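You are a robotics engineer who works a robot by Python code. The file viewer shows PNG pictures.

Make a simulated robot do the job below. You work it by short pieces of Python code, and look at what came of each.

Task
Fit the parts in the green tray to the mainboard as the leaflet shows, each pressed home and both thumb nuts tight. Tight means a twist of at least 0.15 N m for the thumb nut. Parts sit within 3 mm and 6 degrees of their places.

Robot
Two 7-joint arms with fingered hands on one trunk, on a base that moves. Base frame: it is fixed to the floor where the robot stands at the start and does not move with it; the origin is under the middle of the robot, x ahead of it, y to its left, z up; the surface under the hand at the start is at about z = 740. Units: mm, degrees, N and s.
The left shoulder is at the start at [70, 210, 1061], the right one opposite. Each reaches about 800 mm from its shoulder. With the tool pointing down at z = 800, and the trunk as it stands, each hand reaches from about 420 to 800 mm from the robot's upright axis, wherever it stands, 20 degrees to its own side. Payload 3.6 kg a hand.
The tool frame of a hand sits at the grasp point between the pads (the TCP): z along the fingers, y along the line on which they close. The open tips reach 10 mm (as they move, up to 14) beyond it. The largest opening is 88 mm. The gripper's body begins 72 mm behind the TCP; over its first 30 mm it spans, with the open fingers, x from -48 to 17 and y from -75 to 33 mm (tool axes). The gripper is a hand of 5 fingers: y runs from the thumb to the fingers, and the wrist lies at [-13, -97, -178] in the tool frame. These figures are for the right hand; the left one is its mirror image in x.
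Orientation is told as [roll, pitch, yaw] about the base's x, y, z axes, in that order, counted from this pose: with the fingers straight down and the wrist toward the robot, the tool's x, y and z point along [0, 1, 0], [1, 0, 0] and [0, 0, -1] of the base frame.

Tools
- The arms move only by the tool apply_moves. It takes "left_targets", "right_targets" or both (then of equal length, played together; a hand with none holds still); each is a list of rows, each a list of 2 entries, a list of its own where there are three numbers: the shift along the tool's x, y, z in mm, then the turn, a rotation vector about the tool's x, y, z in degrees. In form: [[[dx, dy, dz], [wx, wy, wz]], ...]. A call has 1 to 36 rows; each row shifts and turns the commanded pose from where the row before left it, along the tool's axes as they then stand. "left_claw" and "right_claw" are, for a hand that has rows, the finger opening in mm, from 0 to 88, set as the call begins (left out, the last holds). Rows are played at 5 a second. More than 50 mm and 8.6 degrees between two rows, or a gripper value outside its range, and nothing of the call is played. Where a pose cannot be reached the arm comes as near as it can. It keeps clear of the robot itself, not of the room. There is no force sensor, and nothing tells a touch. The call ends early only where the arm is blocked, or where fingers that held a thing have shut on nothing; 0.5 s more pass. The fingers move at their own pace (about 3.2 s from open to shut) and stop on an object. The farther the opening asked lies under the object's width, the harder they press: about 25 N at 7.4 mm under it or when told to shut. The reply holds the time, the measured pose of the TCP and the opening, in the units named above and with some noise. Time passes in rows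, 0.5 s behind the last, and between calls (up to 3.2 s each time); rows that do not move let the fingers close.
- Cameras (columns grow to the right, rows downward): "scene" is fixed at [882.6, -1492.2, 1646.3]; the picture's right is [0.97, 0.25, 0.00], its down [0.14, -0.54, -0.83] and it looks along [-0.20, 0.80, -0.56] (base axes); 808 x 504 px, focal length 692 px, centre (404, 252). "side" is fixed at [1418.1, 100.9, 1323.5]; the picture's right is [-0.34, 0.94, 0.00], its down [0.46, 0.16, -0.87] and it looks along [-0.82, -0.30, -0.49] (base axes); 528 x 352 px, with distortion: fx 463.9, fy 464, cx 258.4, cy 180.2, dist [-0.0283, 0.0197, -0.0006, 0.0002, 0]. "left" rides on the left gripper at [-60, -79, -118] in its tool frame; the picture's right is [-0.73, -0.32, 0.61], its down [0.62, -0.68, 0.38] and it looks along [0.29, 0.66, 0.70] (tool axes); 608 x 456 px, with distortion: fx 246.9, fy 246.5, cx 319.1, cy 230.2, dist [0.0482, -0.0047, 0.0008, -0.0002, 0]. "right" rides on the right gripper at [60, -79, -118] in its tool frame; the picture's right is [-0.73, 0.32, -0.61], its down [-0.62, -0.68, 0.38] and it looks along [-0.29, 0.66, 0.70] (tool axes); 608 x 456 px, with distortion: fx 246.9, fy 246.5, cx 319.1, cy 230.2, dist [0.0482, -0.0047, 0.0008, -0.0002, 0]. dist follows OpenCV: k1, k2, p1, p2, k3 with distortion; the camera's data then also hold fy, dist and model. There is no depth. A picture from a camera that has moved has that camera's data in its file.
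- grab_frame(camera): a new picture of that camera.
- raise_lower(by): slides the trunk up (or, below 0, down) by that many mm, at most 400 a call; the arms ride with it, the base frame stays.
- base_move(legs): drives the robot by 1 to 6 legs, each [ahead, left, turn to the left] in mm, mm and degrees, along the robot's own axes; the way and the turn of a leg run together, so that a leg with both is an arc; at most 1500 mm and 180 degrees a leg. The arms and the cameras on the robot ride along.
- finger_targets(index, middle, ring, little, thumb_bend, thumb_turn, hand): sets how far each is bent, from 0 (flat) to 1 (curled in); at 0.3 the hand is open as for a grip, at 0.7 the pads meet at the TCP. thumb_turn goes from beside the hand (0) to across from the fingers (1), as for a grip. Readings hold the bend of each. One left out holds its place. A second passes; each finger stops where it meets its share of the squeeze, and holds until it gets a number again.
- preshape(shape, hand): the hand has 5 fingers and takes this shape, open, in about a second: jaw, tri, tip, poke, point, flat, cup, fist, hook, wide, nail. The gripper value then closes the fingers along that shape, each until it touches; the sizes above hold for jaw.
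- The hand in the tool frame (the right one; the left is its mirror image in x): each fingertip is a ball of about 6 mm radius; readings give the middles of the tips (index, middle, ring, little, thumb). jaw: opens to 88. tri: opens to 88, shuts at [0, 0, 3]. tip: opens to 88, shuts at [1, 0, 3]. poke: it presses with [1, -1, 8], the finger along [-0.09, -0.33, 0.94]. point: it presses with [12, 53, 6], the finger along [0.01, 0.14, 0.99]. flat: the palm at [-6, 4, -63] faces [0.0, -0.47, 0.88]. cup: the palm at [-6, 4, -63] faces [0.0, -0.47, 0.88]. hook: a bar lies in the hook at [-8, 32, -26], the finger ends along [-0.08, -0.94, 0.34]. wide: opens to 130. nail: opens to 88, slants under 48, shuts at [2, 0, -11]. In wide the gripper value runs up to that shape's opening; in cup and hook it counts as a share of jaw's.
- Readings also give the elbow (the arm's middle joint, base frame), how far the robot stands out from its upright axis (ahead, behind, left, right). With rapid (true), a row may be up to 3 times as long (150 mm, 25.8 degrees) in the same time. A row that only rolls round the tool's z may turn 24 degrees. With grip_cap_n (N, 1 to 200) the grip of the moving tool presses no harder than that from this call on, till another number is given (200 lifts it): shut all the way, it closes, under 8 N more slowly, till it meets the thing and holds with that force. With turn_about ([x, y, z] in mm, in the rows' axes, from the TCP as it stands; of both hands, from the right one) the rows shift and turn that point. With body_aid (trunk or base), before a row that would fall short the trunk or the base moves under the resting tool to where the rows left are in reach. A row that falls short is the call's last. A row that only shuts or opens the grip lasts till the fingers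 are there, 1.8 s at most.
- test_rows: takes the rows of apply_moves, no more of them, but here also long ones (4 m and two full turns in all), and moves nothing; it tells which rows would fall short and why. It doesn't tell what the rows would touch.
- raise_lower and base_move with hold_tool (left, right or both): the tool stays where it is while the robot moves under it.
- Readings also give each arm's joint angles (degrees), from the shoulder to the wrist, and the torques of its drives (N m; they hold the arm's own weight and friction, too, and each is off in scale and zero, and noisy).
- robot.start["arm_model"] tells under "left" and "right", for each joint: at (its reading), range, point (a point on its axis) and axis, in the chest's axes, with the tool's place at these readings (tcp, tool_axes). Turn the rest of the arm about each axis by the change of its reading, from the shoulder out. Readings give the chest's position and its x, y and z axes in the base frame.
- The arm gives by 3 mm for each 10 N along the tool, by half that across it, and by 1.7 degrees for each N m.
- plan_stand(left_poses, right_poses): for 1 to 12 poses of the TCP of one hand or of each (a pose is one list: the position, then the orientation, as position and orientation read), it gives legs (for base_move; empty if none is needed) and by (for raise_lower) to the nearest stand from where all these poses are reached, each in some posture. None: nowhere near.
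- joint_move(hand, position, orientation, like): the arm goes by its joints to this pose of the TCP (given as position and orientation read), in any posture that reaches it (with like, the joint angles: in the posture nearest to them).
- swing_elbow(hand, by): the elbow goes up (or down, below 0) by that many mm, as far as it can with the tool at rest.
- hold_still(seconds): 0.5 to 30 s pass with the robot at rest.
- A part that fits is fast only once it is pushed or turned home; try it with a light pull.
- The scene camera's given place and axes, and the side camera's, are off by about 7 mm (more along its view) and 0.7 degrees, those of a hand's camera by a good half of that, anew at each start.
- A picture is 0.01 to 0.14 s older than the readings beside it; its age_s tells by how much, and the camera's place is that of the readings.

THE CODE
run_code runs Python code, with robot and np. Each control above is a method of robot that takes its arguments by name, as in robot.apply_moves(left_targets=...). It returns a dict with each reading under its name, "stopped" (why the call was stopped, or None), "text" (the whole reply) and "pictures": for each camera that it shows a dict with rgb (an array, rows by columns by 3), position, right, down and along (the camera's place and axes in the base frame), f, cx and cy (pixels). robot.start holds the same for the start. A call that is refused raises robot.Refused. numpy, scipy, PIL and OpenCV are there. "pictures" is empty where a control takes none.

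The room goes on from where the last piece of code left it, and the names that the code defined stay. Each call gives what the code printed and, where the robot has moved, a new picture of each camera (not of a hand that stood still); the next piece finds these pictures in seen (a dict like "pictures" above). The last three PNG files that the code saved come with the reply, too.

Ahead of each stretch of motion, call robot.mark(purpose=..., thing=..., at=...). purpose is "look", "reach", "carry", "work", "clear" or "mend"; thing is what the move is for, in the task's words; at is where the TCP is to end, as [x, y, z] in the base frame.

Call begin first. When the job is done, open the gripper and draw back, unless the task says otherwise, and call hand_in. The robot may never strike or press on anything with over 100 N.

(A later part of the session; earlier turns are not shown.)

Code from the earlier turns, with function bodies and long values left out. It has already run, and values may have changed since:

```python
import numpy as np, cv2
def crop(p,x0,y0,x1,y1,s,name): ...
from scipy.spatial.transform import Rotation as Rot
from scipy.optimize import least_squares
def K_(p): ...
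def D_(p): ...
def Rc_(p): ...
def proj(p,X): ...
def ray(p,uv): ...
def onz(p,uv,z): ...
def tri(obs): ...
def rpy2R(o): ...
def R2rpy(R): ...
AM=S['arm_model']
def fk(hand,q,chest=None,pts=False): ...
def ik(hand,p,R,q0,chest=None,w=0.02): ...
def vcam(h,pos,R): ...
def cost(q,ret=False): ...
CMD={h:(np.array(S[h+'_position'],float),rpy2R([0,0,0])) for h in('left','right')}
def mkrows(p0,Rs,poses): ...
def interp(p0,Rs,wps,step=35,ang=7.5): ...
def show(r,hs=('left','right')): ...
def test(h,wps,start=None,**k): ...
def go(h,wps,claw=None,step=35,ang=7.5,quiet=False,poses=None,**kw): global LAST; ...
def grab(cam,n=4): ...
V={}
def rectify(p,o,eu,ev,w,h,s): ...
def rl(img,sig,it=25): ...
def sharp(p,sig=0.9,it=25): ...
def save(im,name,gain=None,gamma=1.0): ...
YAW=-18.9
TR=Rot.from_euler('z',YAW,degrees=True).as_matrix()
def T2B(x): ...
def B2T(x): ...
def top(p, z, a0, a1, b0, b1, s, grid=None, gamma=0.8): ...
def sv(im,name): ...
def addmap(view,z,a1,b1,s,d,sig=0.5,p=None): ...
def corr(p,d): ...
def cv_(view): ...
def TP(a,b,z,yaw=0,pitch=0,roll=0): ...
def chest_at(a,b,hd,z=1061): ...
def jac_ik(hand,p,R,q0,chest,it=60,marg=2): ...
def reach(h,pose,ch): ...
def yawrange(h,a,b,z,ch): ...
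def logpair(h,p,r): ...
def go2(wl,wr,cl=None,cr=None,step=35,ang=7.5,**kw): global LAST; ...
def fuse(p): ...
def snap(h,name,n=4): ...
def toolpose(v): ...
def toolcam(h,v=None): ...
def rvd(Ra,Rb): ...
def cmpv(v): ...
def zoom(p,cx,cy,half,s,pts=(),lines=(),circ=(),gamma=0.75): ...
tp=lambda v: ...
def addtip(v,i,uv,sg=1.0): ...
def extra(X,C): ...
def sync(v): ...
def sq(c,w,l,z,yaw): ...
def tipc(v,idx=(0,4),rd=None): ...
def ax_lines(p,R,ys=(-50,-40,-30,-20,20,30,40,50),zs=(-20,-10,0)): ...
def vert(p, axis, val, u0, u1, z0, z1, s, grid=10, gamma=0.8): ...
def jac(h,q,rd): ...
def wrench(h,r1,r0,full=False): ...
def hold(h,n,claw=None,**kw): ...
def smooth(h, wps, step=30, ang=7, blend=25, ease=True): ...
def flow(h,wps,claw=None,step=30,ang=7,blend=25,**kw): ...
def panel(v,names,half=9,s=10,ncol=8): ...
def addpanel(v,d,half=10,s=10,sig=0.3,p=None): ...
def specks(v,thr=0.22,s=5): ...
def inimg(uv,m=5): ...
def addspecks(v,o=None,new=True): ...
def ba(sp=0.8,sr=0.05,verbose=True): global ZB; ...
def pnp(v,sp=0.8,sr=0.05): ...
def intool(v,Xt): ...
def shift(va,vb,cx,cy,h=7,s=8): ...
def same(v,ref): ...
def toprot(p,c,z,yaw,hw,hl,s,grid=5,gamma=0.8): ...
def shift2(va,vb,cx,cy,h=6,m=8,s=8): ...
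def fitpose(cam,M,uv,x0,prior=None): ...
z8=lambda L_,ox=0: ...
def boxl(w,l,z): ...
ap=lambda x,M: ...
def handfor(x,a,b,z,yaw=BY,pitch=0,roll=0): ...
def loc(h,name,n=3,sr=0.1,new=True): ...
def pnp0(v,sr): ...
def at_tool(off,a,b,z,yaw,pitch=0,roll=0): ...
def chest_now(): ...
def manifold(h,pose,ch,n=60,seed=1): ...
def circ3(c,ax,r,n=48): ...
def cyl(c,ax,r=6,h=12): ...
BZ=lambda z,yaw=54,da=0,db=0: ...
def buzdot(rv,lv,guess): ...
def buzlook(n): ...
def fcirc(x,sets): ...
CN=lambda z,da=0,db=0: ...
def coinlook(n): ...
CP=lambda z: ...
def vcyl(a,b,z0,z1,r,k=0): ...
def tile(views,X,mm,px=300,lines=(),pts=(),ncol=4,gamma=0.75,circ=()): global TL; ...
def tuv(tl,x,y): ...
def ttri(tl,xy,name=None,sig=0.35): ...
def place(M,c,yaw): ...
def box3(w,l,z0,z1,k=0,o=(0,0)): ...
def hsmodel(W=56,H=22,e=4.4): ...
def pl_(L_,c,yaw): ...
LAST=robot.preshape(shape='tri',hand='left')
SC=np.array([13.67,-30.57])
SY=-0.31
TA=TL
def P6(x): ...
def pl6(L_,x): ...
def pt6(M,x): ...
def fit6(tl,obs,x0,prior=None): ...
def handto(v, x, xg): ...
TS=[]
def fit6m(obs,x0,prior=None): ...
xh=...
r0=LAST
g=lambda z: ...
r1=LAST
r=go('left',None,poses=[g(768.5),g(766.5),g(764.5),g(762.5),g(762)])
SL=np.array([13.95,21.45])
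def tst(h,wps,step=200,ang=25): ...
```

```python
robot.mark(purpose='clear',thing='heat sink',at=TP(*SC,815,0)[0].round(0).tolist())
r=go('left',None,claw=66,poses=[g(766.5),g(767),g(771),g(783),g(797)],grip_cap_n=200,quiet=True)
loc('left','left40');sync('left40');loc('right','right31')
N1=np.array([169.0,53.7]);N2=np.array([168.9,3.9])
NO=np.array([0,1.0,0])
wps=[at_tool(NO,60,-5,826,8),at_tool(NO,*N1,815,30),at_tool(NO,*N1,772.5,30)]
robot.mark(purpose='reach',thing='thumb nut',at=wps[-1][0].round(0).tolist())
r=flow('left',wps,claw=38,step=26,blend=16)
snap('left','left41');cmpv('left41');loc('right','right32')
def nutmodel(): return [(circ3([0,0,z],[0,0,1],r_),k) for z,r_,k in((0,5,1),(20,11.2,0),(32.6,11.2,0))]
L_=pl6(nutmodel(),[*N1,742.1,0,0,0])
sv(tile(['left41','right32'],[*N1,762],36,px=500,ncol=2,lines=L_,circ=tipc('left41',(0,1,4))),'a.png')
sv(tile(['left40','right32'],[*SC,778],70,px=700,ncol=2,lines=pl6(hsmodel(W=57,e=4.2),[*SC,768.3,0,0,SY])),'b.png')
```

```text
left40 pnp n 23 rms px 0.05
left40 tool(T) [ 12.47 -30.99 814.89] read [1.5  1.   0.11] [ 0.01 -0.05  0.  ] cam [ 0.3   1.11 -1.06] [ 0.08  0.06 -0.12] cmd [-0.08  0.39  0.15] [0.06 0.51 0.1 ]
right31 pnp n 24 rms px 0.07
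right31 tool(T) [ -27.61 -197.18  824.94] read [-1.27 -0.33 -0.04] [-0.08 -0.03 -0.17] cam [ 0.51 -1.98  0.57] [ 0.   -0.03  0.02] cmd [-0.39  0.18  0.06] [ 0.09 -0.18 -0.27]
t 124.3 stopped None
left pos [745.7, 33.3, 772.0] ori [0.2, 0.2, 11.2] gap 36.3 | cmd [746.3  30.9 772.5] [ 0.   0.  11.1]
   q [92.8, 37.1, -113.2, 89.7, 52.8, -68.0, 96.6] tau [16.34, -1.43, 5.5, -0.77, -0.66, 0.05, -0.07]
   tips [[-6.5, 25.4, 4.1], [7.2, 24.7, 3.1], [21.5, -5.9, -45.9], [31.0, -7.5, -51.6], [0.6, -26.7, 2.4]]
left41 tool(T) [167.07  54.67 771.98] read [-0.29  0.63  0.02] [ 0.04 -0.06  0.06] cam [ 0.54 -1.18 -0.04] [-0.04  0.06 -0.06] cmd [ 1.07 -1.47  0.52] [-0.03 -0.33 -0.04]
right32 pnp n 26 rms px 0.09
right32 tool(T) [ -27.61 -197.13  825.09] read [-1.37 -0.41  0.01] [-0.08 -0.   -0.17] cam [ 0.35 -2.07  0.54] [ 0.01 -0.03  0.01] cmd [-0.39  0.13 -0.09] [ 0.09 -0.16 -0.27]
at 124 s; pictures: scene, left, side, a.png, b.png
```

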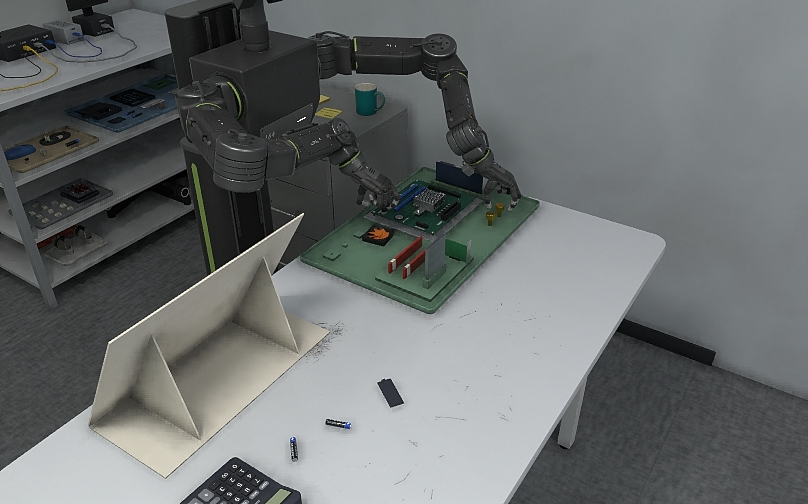

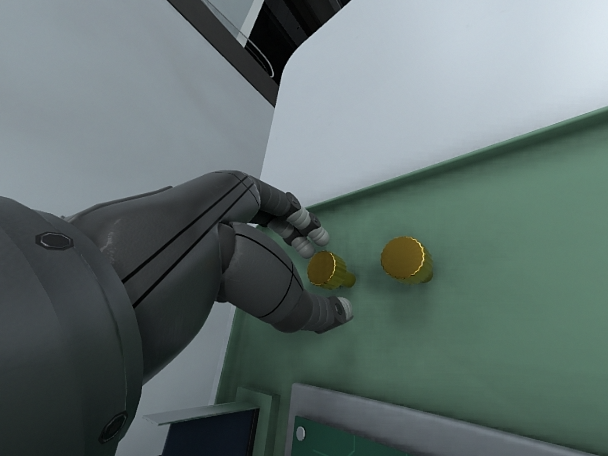

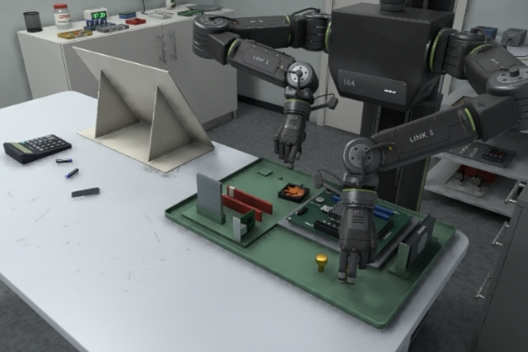

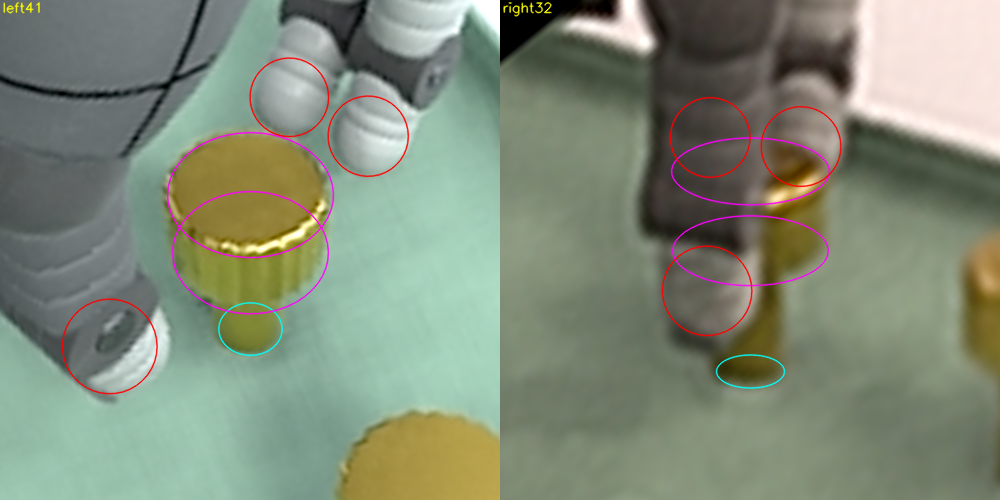

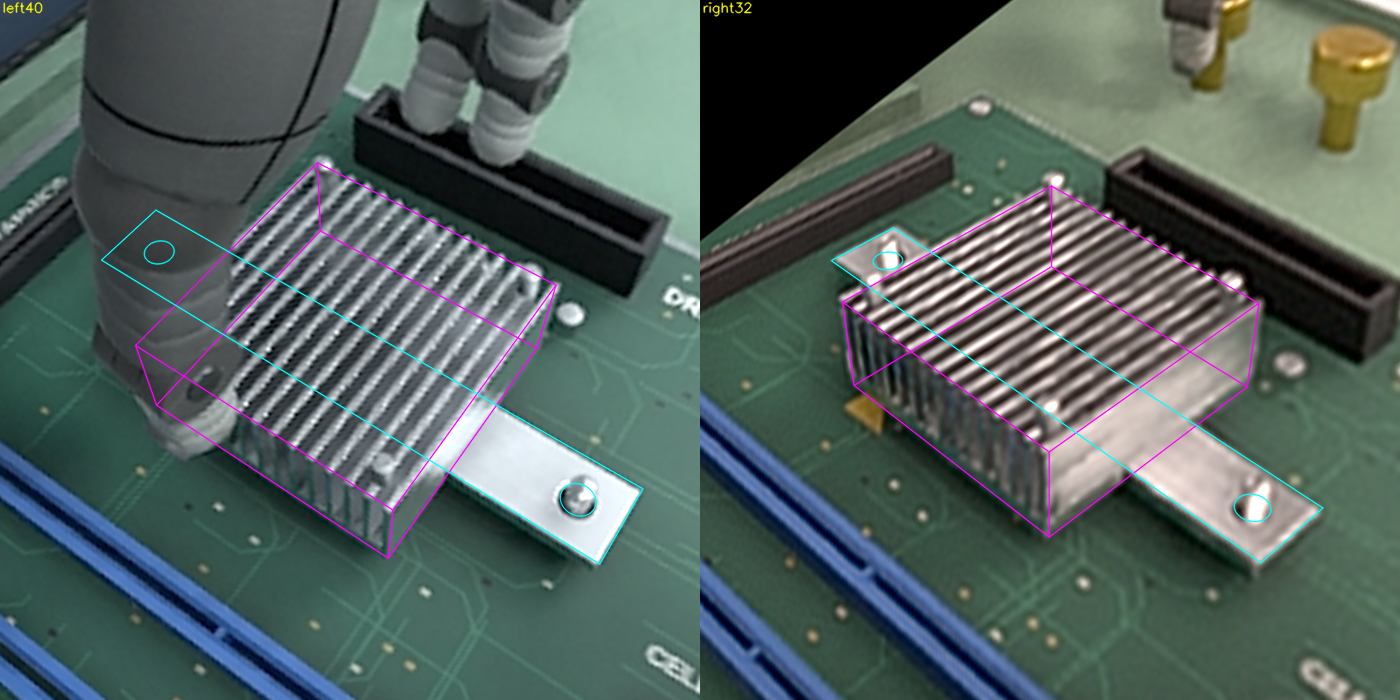

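```python
tile(['left41','right32'],[*N1,762],36,px=500,ncol=2);TA=TL
v,c,uv=tuv(TA,245,190);X=B2T(onz(c,uv,774.7));print(X,intool('left41',X))
v,c,uv2=tuv(TA,250.5,194.5);print(B2T(onz(c,uv2,774.7)))
d=intool('left41',X)-[0.2,0.6,0];d[2]=0;print(d)
p,R=CMD['left'];r0=LAST
r=go('left',None,claw=14,poses=[(p+R@d,R)]*6,grip_cap_n=14)
snap('left','left42');cmpv('left42');loc('right','right33')
sv(tile(['left42','right33'],[*N1,762],36,px=500,ncol=2,lines=L_,circ=tipc('left42',(0,1,4))),'a.png')
```

```text
[168.52  54.27 774.7 ] [-1.06  1.05 -2.73]
[168.85  53.23 774.7 ]
[-1.26  0.45  0.  ]
t 126.1 stopped None
left pos [746.3, 32.0, 772.3] ori [0.2, 0.2, 11.2] gap 15.6 | cmd [747.   29.7 772.5] [ 0.   0.  11.1]
   q [92.7, 36.8, -113.1, 89.2, 52.9, -68.0, 96.4] tau [17.37, -0.73, 5.54, -0.26, -0.45, 0.0, -0.13]
   tips [[-7.2, 13.7, 3.0], [8.1, 14.0, 2.8], [21.2, -6.1, -52.3], [29.4, -6.3, -56.5], [-0.2, -13.8, 2.3]]
left42 tool(T) [167.41  53.58 772.17] read [0.35 0.68 0.13] [ 0.04 -0.07  0.01] cam [-0.66 -1.27 -0.24] [-0.04  0.07 -0.01] cmd [ 1.74 -1.25  0.33] [-0.03 -0.34 -0.09]
right33 pnp n 25 rms px 0.09
right33 tool(T) [ -27.56 -197.13  825.1 ] read [-1.32 -0.37 -0.1 ] [-0.07 -0.   -0.18] cam [ 0.4  -2.04  0.53] [ 0.02 -0.02  0.01] cmd [-0.44  0.13 -0.1 ] [ 0.1  -0.15 -0.28]
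at 126 s; pictures: scene, left, side, a.png
```

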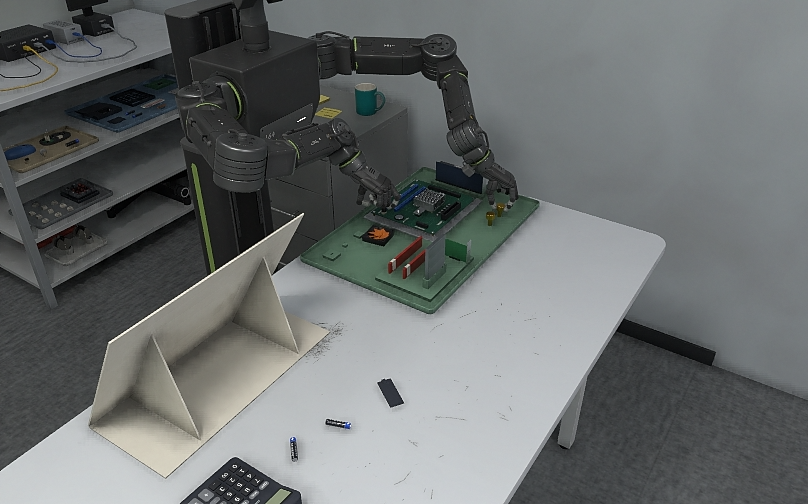

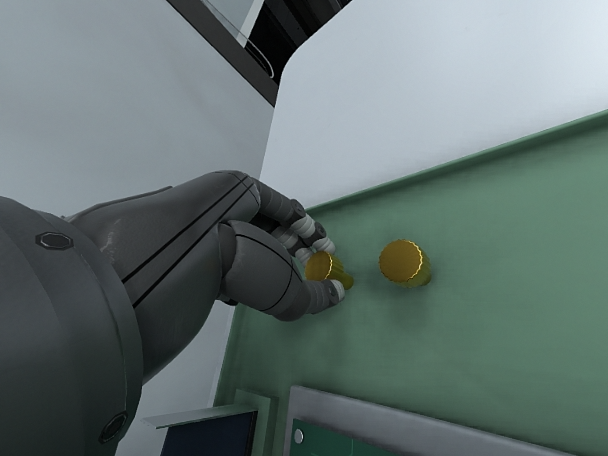

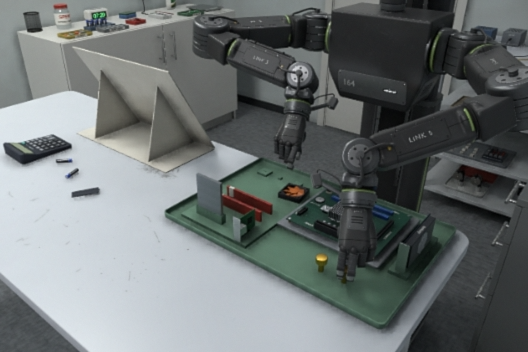

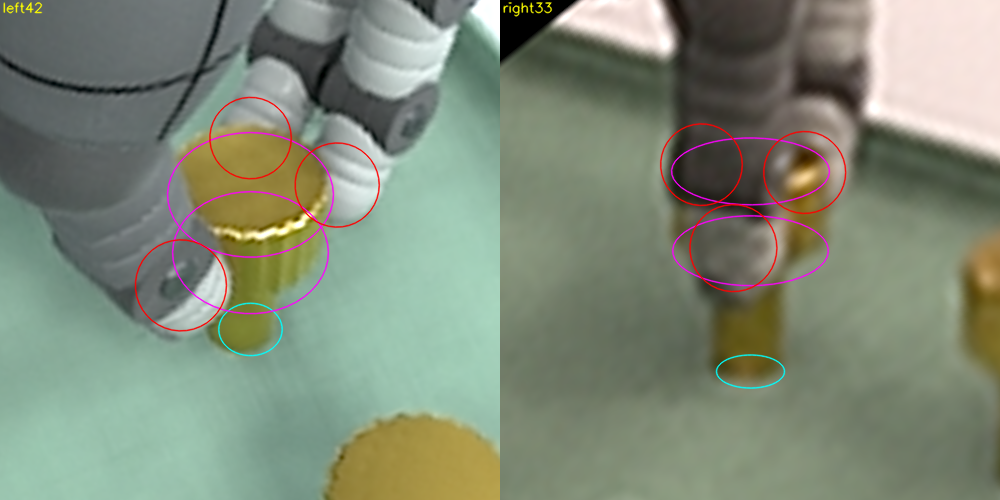

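```python
NB=np.array([0,1.0,30.])
p,R=CMD['left']
wps=[(p+[0,0,45],R),at_tool(NB,120,42,800,40),at_tool(NB,*SL,800,60),at_tool(NB,*SL,784,60)]
robot.mark(purpose='carry',thing='thumb nut',at=at_tool(NB,*SL,777,60)[0].round(0).tolist())
r=flow('left',wps,step=24,blend=14)
loc('left','left43');loc('right','right34')
L_=pl6(nutmodel(),[*SL,784,0,0,0])
sv(np.vstack([tile(['left43','right34'],[*SL,797],30,px=600,ncol=2,lines=L_,circ=tipc('left43',(0,1,4))),tile(['left43','right34'],[*SL,797],30,px=600,ncol=2)]),'a.png');TA=TL
```

```text
t 129.0 stopped None
left pos [588.2, 49.9, 813.4] ori [0.2, 0.2, 41.2] gap 16.4 | cmd [589.4  50.1 814. ] [ 0.   0.  41.1]
   q [121.8, 22.5, -140.2, 119.9, 78.8, -76.4, 150.8] tau [14.76, -1.74, 3.91, -1.35, -0.21, -0.27, -0.11]
   tips [[-7.3, 13.7, 4.3], [7.1, 15.8, 3.0], [20.5, -4.6, -53.7], [30.6, -5.1, -58.5], [-0.2, -13.8, 2.3]]
left43 pnp n 17 rms px 0.11
left43 tool(T) [ 13.65  19.88 814.25] read [-1.26  0.11 -0.85] [ 0.05  0.03 -0.06] cam [-1.62  0.32 -0.52] [ 0.03  0.06 -0.08] cmd [-0.2   0.7  -0.25] [ 0.12 -0.24 -0.16]
right34 pnp n 25 rms px 0.09
right34 tool(T) [ -27.62 -197.32  825.16] read [-1.32 -0.31 -0.16] [-0.05  0.03 -0.17] cam [ 0.43 -2.06  0.37] [ 0.04 -0.    0.02] cmd [-0.38  0.32 -0.16] [ 0.11 -0.12 -0.27]
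at 129 s; pictures: scene, left, side, a.png
```

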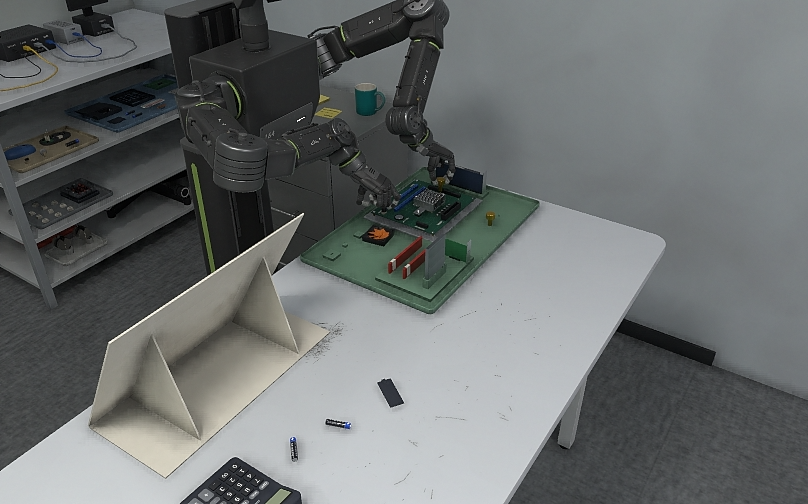

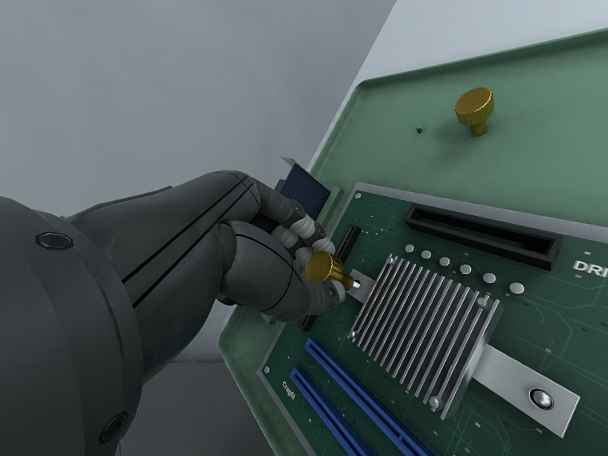

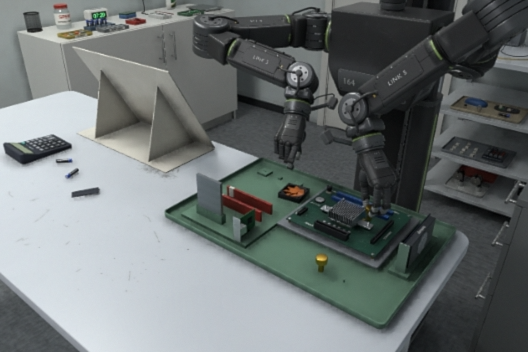

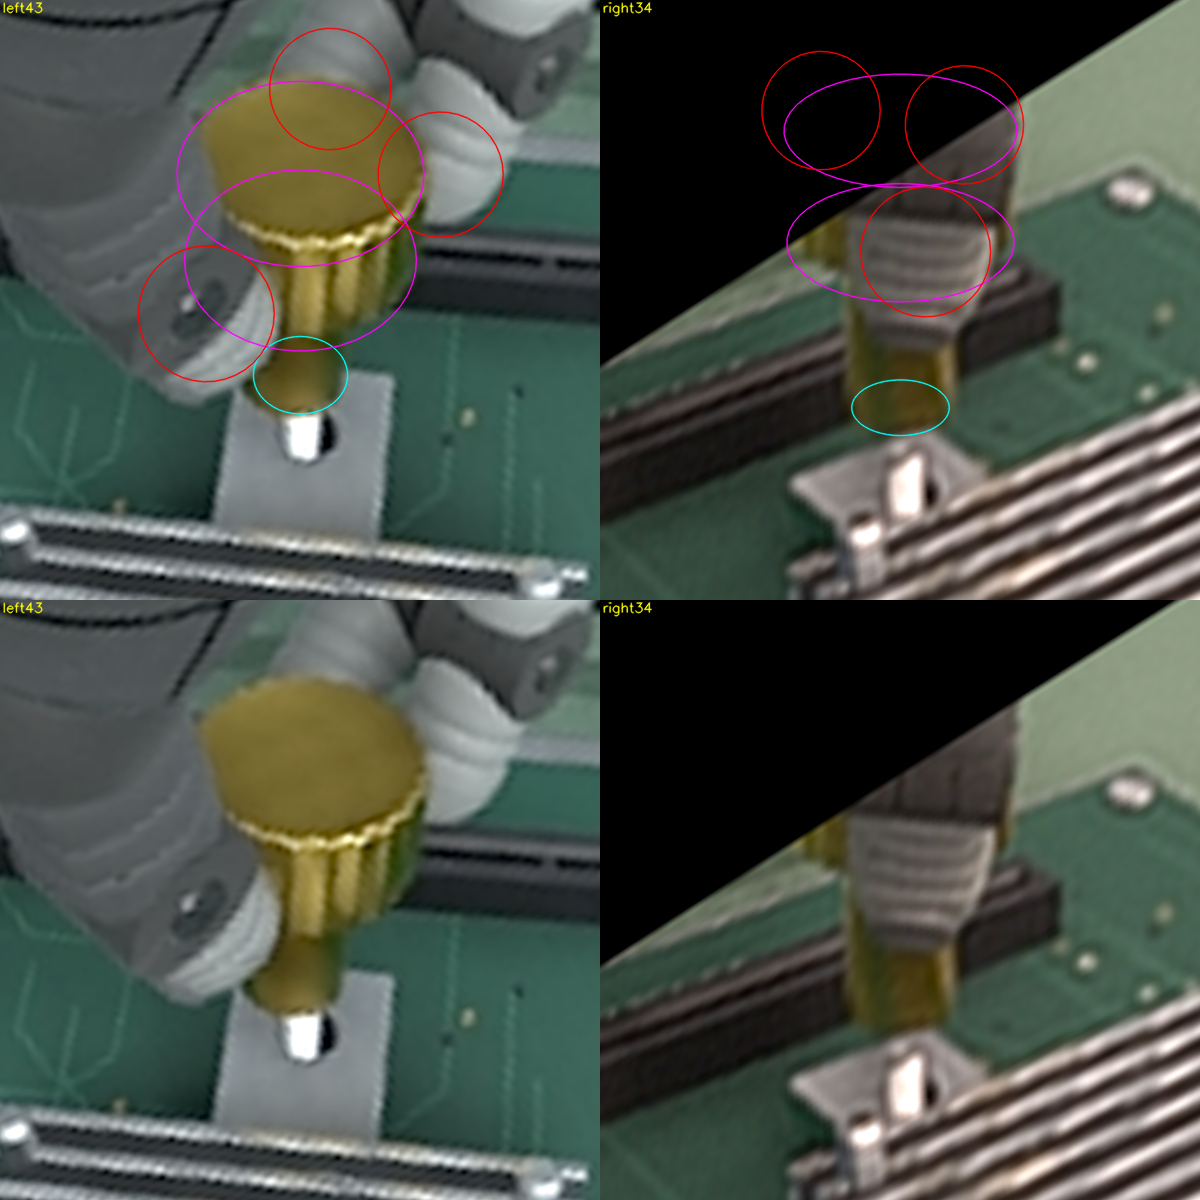

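```python
def fitc(obs,x0,prior=None,free=(0,1,2,3,4)):
    # obs: (tile, z, r, [xy...]) edge points on model circles
    ob=[(z,r_)+tuv(tl,*xy)[1:] for tl,z,r_,L in obs for xy in L];x0=np.array(x0,float);free=list(free)
    def f(y):
        x=x0.copy();x[free]=y;R,c=P6(x);e=[]
        for z,r_,cam,uv in ob:
            o=R.T@(B2T(cam['position'])-c);d=R.T@(ray(cam,uv)@TR);X=o+d*(z-o[2])/d[2];n=X[:2]/np.linalg.norm(X[:2])
            t=np.array([-n[1],n[0],0]);m=np.cross(d,t);m/=np.linalg.norm(m)
            e.append((np.linalg.norm(X[:2])-r_)*abs(m[:2]@n)/0.2)
        return e if prior is None else np.r_[e,((x-x0)/np.array(prior))[free]]
    r=least_squares(f,x0[free]);x=x0.copy();x[free]=r.x;print('pose',x.round(2),'+-',np.sqrt(np.diag(np.linalg.inv(r.jac.T@r.jac))).round(2),'res mm',(np.array(r.fun[:len(ob)])*0.2).round(1));return x
lo=lambda L:[(x,y-600) for x,y in L]
xn=fitc([(TA,32.2,10.9,lo([(200,720),(240,694),(280,680),(320,677),(360,688),(395,713),(418,748),(405,812),(370,833),(320,843),(270,838),(230,815)])),
 (TA,20.3,11.1,lo([(300,937),(340,932),(380,912),(410,880),(800,848)])),
 (TA,0,5,lo([(246,985),(262,1005),(290,1015),(320,1008),(338,985),(848,1005),(865,1024),(900,1030),(935,1024),(953,1005)]))],[*SL,784,0,0,0],prior=[5,5,1,10,10,10])
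sv(np.vstack([tile(['left43','right34'],[*SL,797],30,px=600,ncol=2,lines=pl6(nutmodel(),xn)),tile(['left35','left41','left43','right34'],[*N2,760],24,px=300,ncol=4,lines=pl6(nutmodel(),[*N2,742.1,0,0,0]))]),'a.png')
```

```text
pose [ 13.14  20.12 785.16  -4.2    2.48   0.  ] +- [0.11 0.17 0.17 0.27 0.27] res mm [-0.1 -0.5 -0.2  0.1 -0.1 -0.4 -0.6 -0.1 -0.1 -0.1 -0.1 -0.5  0.2  0.1
 -0.2 -0.  -0.4 -0.1 -0.2 -0.  -0.1  0.   0.4  0.1 -0.1 -0.   0.3]
at 129 s; pictures: a.png
```

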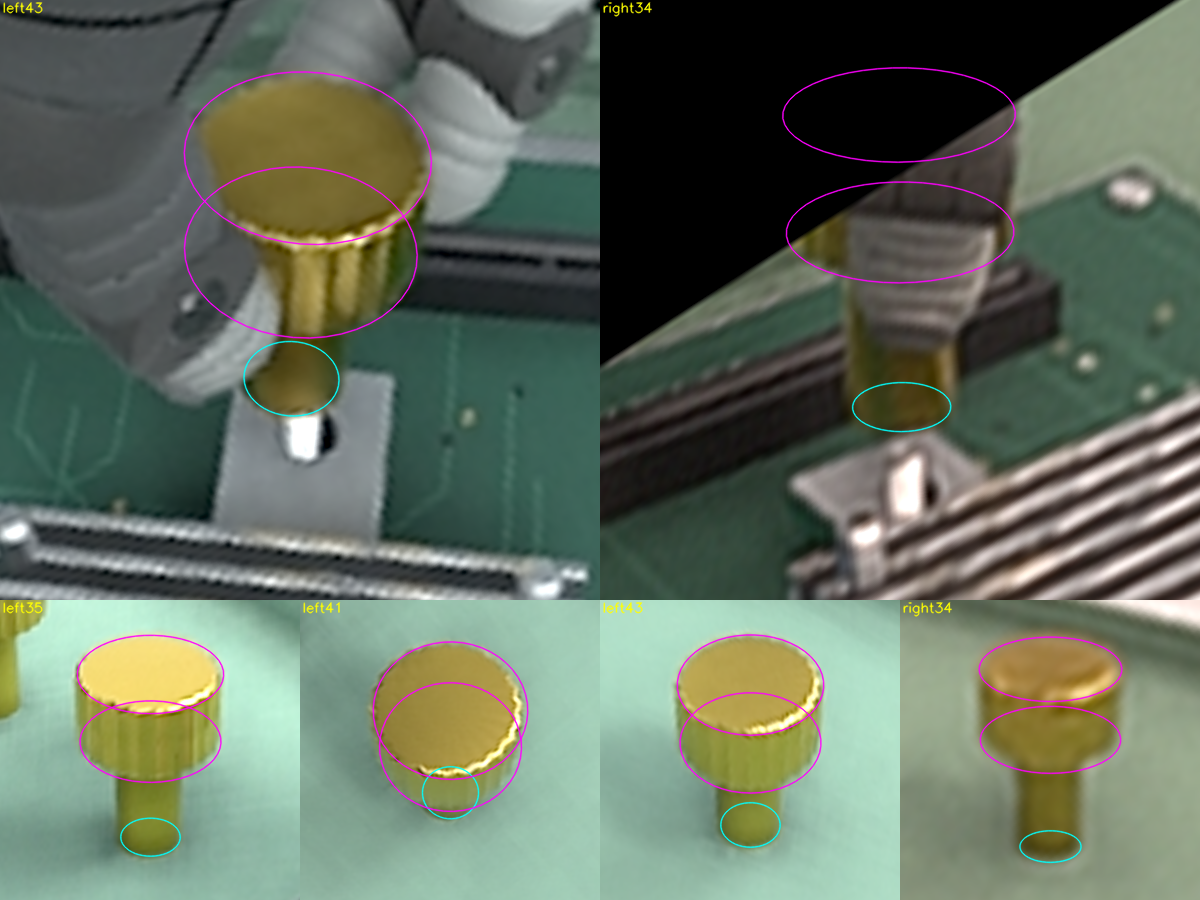

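```python
xn0=np.array([13.15,20.3,784.9,-4.2,2.5,0]);VN='left43'
gn=lambda z,th,da=0,db=0:handto(VN,xn0,[SL[0]+da,SL[1]+db,z,0,0,th])
sync('left43')
tst('left',[gn(783,0),gn(776,0)]+[gn(775,-t) for t in (70,140,210)])
robot.mark(purpose='carry',thing='thumb nut',at=gn(777,0)[0].round(0).tolist())
r=go('left',[gn(780.5,-2)],ang=2)
loc('left','left44');loc('right','right35')
def held(v0,x,v1):
    p0,R0_=toolpose(v0);p1,R1_=toolpose(v1);R,c=P6(x);D=R1_@R0_.T
    return np.r_[B2T(p1+D@(T2B(c)-p0)),Rot.from_matrix(TR.T@D@TR@R).as_euler('xyz',degrees=True)]
x=held(VN,xn0,'left44');print(x)
sv(np.vstack([tile(['left44','right35'],[*SL,792],28,px=560,ncol=2,lines=pl6(nutmodel(),x)+vcyl(*SL,772.4,778,2.6,2)),tile(['left44','right35'],[*SL,792],28,px=560,ncol=2)]),'a.png');TA=TL
```

```text
11 rows: every row is in reach
t 130.2 stopped None
left pos [588.7, 49.8, 809.4] ori [0.1, -4.7, 39.5] gap 17.6 | cmd [588.5  48.7 809.7] [ 0.1 -4.7 39.2]
   q [123.1, 16.3, -143.9, 120.7, 77.5, -75.4, 155.2] tau [14.84, -1.35, 3.49, -0.65, -0.43, -0.47, -0.09]
   tips [[-7.0, 15.0, 3.2], [7.1, 15.8, 3.0], [21.0, -3.9, -53.2], [30.6, -5.1, -58.5], [-0.2, -13.8, 2.3]]
left44 pnp n 18 rms px 0.08
left44 tool(T) [ 13.2   18.67 810.28] read [-0.3   1.39 -0.88] [ 0.07 -0.05  0.06] cam [-1.11 -0.79 -0.2 ] [ 0.08 -0.   -0.01] cmd [-0.12  0.25 -0.55] [ 0.03 -0.05 -0.28]
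right35 pnp n 25 rms px 0.09
right35 tool(T) [ -27.63 -197.4   825.12] read [-1.28 -0.33 -0.02] [ 0.01  0.03 -0.17] cam [ 0.35 -2.01  0.46] [ 0.02 -0.04  0.02] cmd [-0.37  0.4  -0.12] [ 0.08 -0.16 -0.27]
[ 14.03  21.19 781.05  -0.03   0.05  -1.72]
at 130 s; pictures: scene, left, side, a.png
```

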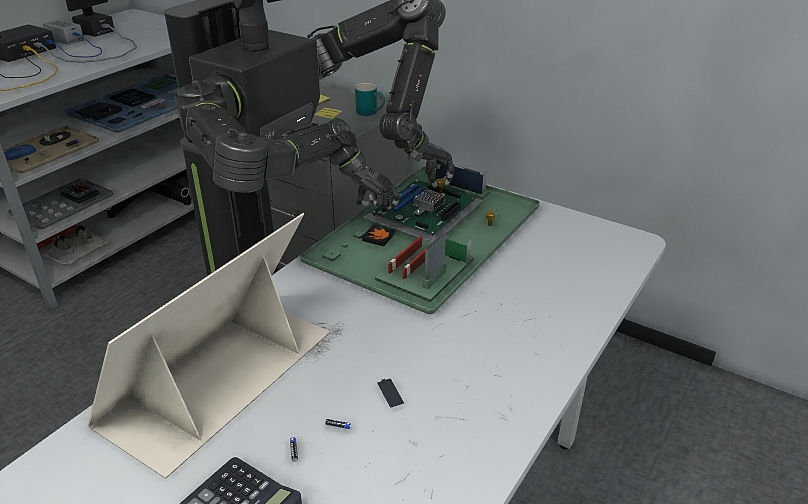

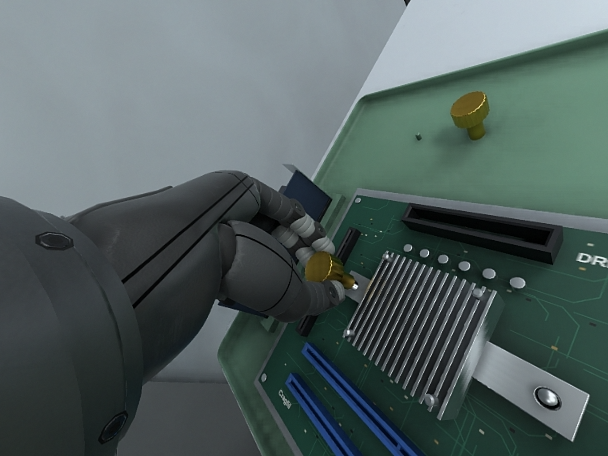

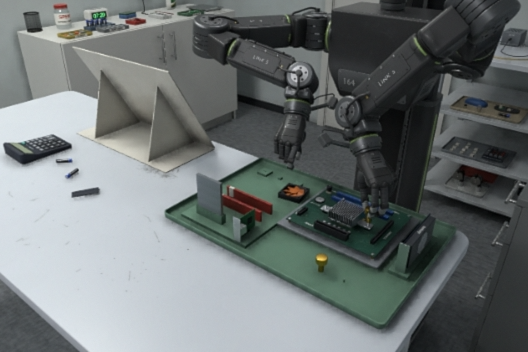

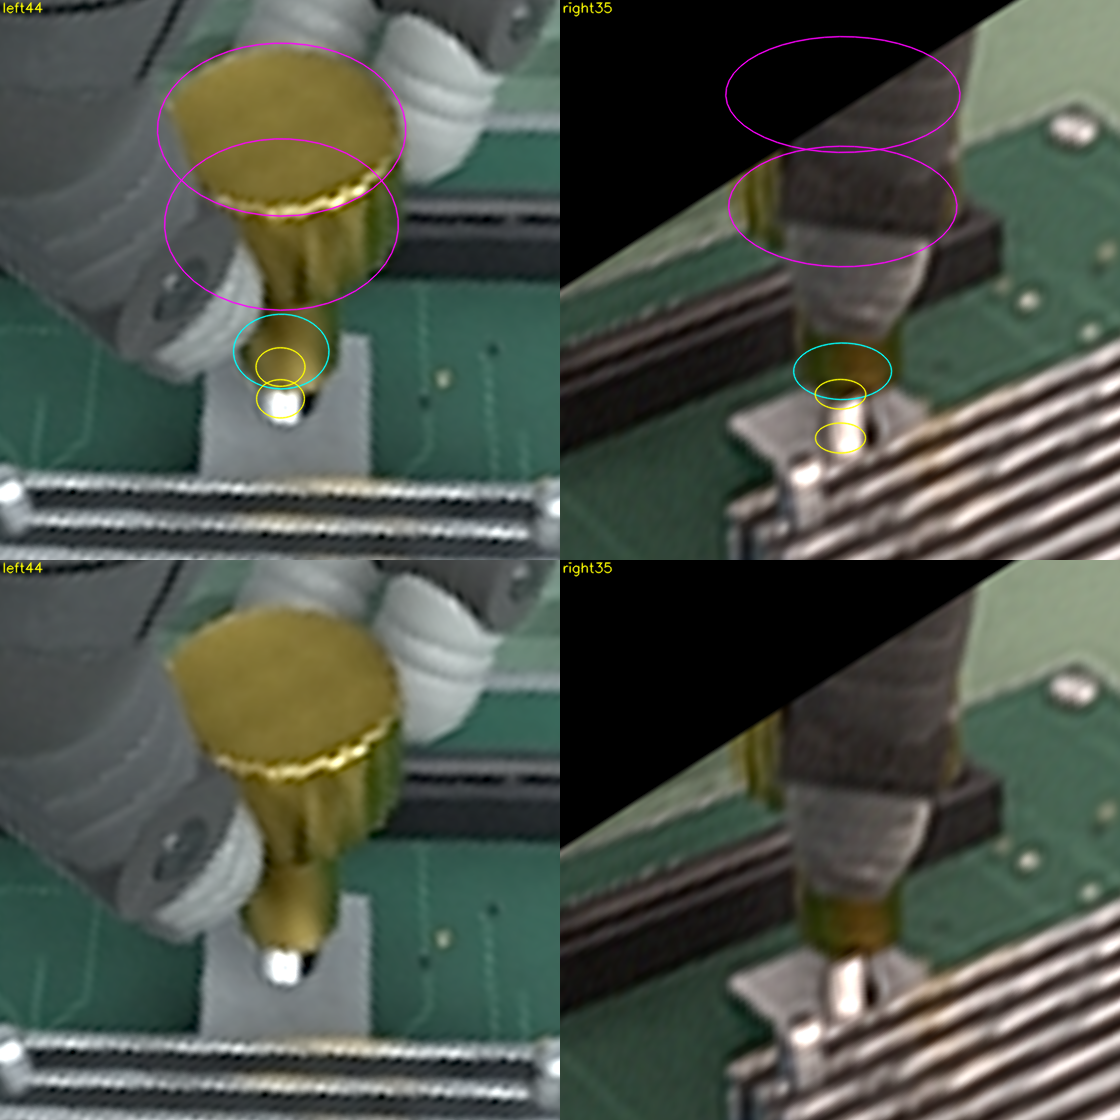

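```python
lo=lambda L:[(x,y-560) for x,y in L]
xn=fitc([(TA,32.2,10.7,lo([(168,660),(200,632),(240,612),(280,607),(330,617),(370,643),(395,680),(380,732),(350,757),(300,772),(250,770),(215,755)])),
 (TA,20.3,11.1,lo([(285,866),(340,858),(380,828),(740,785),(770,803)])),
 (TA,0,5,lo([(243,915),(255,938),(285,951),(318,943),(335,918),(803,935),(820,951),(850,957),(885,950),(902,932)]))],x,prior=[5,5,1,10,10,10])
print(shift2('left43','left44',322,268,8),shift2('left42','left43',322,268,8))
sv(np.hstack([zoom(V[v],330,273,36,6) for v in('left42','left43','left44')]),'b.png')
sv(tile(['left44','right35'],[*SL,792],28,px=560,ncol=2,lines=pl6(nutmodel(),xn)+vcyl(*SL,772.4,778,2.6,2)),'a.png')
```

```text
pose [ 14.83  20.46 781.5   -0.74  -1.68  -1.72] +- [0.11 0.19 0.17 0.28 0.26] res mm [ 0.2 -0.   0.2  0.2 -0.1 -0.5 -0.2 -0.   0.2  0.1 -0.  -0.4 -0.   0.3
  0.1  0.1 -0.4 -0.3 -0.3  0.   0.  -0.1  0.2  0.1  0.1  0.1  0.1]
(array([-0.62,  0.  ]), 0.906) (array([ 0.88, -0.12]), 0.901)
at 130 s; pictures: b.png, a.png
```

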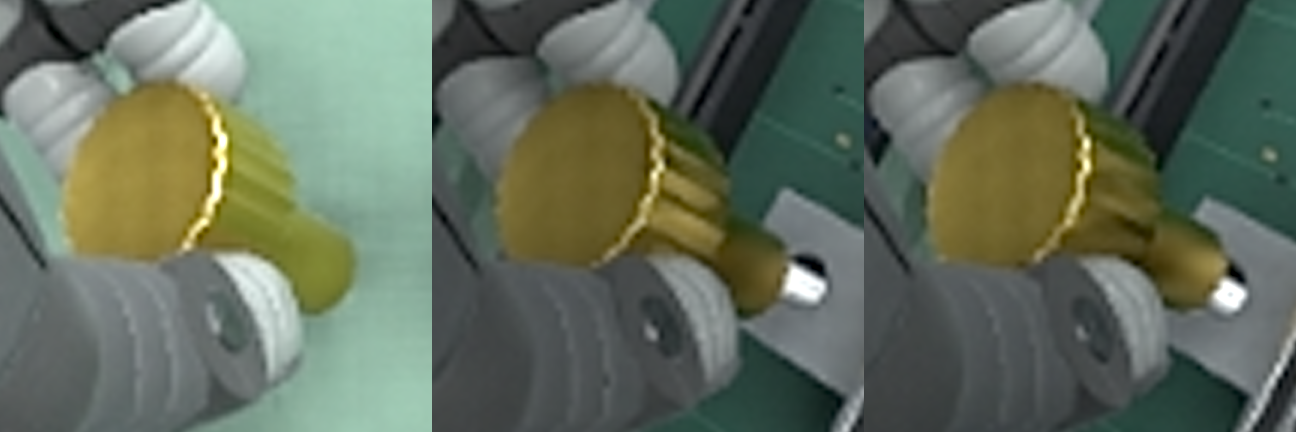

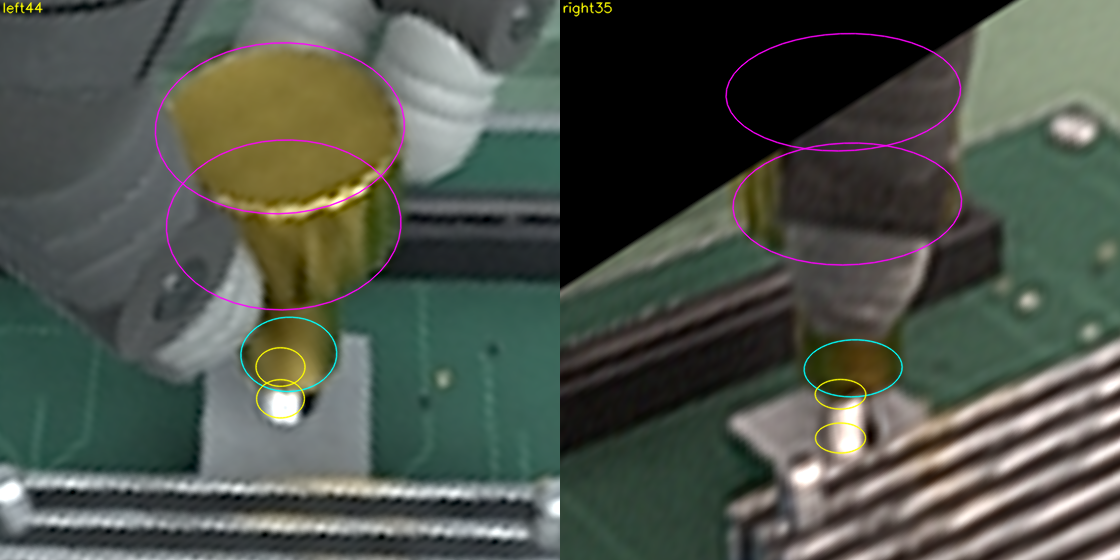

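```python
xn0=np.array([14.8,20.6,781.3,-0.7,-1.7,0]);VN='left44';sync('left44');r0=LAST
r=go('left',None,poses=[gn(780.8,0),gn(779.5,0),gn(778,0),gn(776.5,0),gn(775.5,0)])
print(wrench('left',r,r0))
loc('left','left45');loc('right','right36')
x=held(VN,xn0,'left45');print(x)
sv(np.vstack([tile(['left45','right36'],[*SL,790],28,px=560,ncol=2,lines=pl6(nutmodel(),x)+vcyl(*SL,772.4,778,2.6,2)),tile(['left45','right36'],[*SL,790],28,px=560,ncol=2)]),'a.png');TA=TL
```

```text
t 131.9 stopped None
left pos [589.3, 50.3, 805.7] ori [2.0, -4.4, 39.3] gap 16.5 | cmd [588.7  48.8 804.5] [ 1.9 -4.3 39.3]
   q [121.9, 15.8, -143.8, 119.0, 78.9, -75.6, 152.9] tau [14.11, -1.0, 3.45, -1.31, -0.68, -0.3, -0.05]
   tips [[-7.0, 14.3, 4.4], [7.1, 15.8, 3.0], [21.1, -4.7, -51.6], [31.3, -6.3, -56.9], [-0.2, -13.8, 2.3]]
[-2.08 -0.06  2.14]
left45 pnp n 16 rms px 0.08
left45 tool(T) [ 13.26  18.87 804.87] read [0.04 1.86 0.83] [ 0.06 -0.15 -0.01] cam [-0.36 -0.16 -0.61] [ 0.05 -0.04 -0.04] cmd [-0.05  0.29 -0.38] [-0.05 -0.16 -0.01]
right36 pnp n 24 rms px 0.09
right36 tool(T) [ -27.82 -197.56  825.09] read [-1.03 -0.35  0.01] [ 0.03 -0.04 -0.17] cam [ 0.47 -1.96  0.55] [ 0.02 -0.01  0.01] cmd [-0.18  0.56 -0.09] [ 0.06 -0.13 -0.27]
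[ 13.92  21.18 775.88   0.05   0.16   0.01]
at 132 s; pictures: scene, left, side, a.png
```

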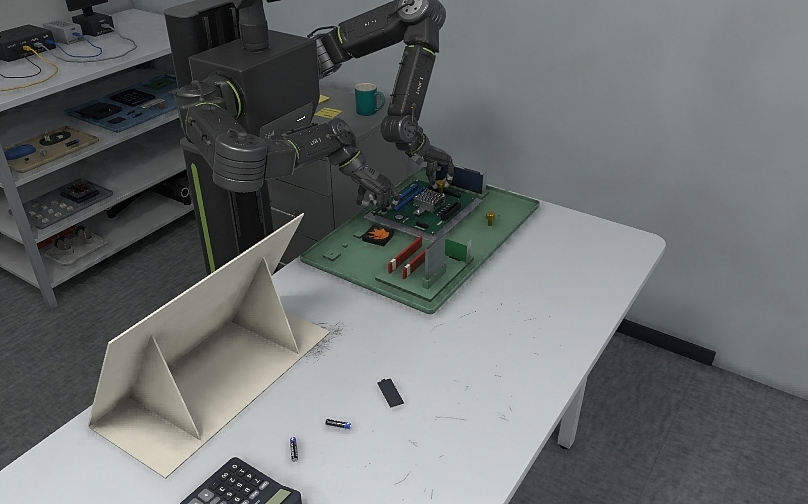

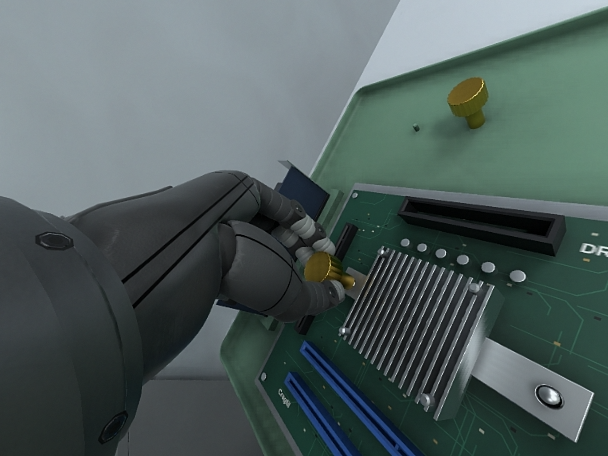

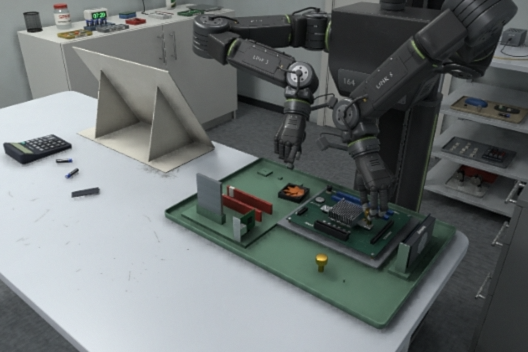

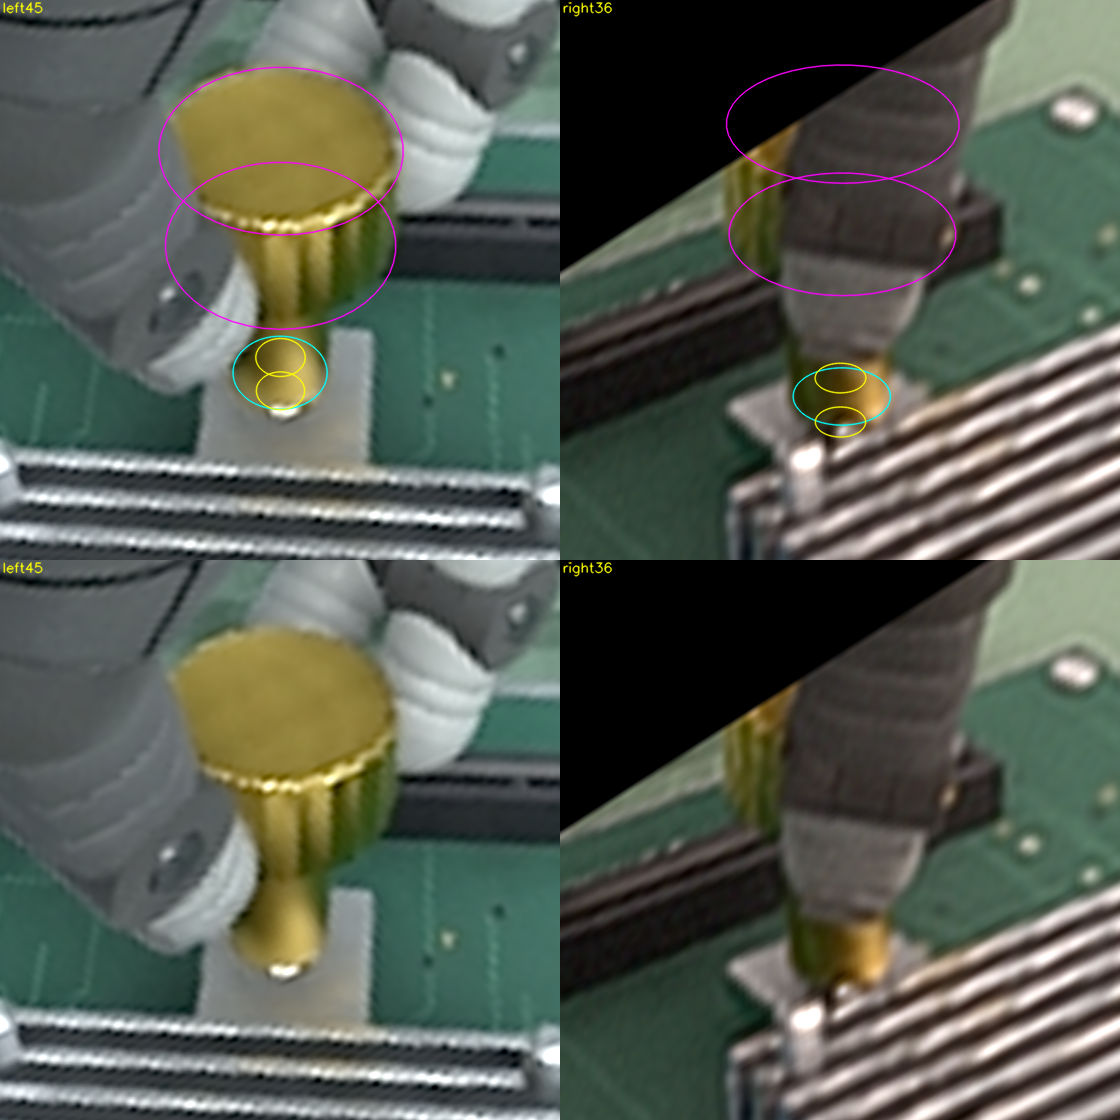

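```python
robot.mark(purpose='work',thing='thumb nut',at=gn(772.4,-200)[0].round(0).tolist())
ths=np.r_[3,np.arange(10,100,8)];zs=np.interp(ths,[0,20,100],[775.2,774.3,773.6])
r=go('left',None,poses=[gn(z,-t) for z,t in zip(zs,ths)])
loc('left','left46');loc('right','right37')
x=held(VN,xn0,'left46');print(x)
sv(np.vstack([tile(['left46','right37'],[*SL,790],28,px=560,ncol=2,lines=pl6(nutmodel(),x)+vcyl(*SL,772.4,778,2.6,2)),tile(['left46','right37'],[*SL,790],28,px=560,ncol=2)]),'a.png');TA=TL
sv(np.hstack([zoom(V[v],326,273,40,6) for v in('left45','left46')]),'b.png')
```

```text
t 135.1 stopped None
left pos [588.0, 53.8, 804.0] ori [2.4, -4.4, -58.9] gap 15.9 | cmd [588.4  52.5 802.6] [  1.9  -4.3 -58.7]
   q [123.6, 57.3, -147.9, 126.7, 45.9, -23.4, 53.8] tau [8.47, -3.69, 3.63, -0.29, 0.14, 0.0, -0.18]
   tips [[-8.2, 15.6, 3.3], [7.1, 15.8, 3.0], [21.5, -4.1, -54.9], [30.7, -4.8, -59.5], [-1.1, -12.8, 1.9]]
left46 pnp n 27 rms px 0.12
left46 tool(T) [ 10.82  23.31 804.12] read [ 0.12  0.31 -0.12] [-0.03 -0.1   0.06] cam [ 0.82 -1.35  0.05] [-0.07 -0.04 -0.02] cmd [ 0.97 -0.81 -1.51] [-0.34  0.27  0.24]
right37 pnp n 25 rms px 0.10
right37 tool(T) [ -27.7  -197.22  825.08] read [-1.15 -0.38  0.12] [-0.08  0.03 -0.19] cam [ 0.38 -2.11  0.55] [ 0.02  0.   -0.  ] cmd [-0.3   0.22 -0.08] [ 0.08 -0.12 -0.29]
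[ 13.12  22.42 775.13   0.22   0.37 -98.24]
at 135 s; pictures: scene, left, side, a.png, b.png
```

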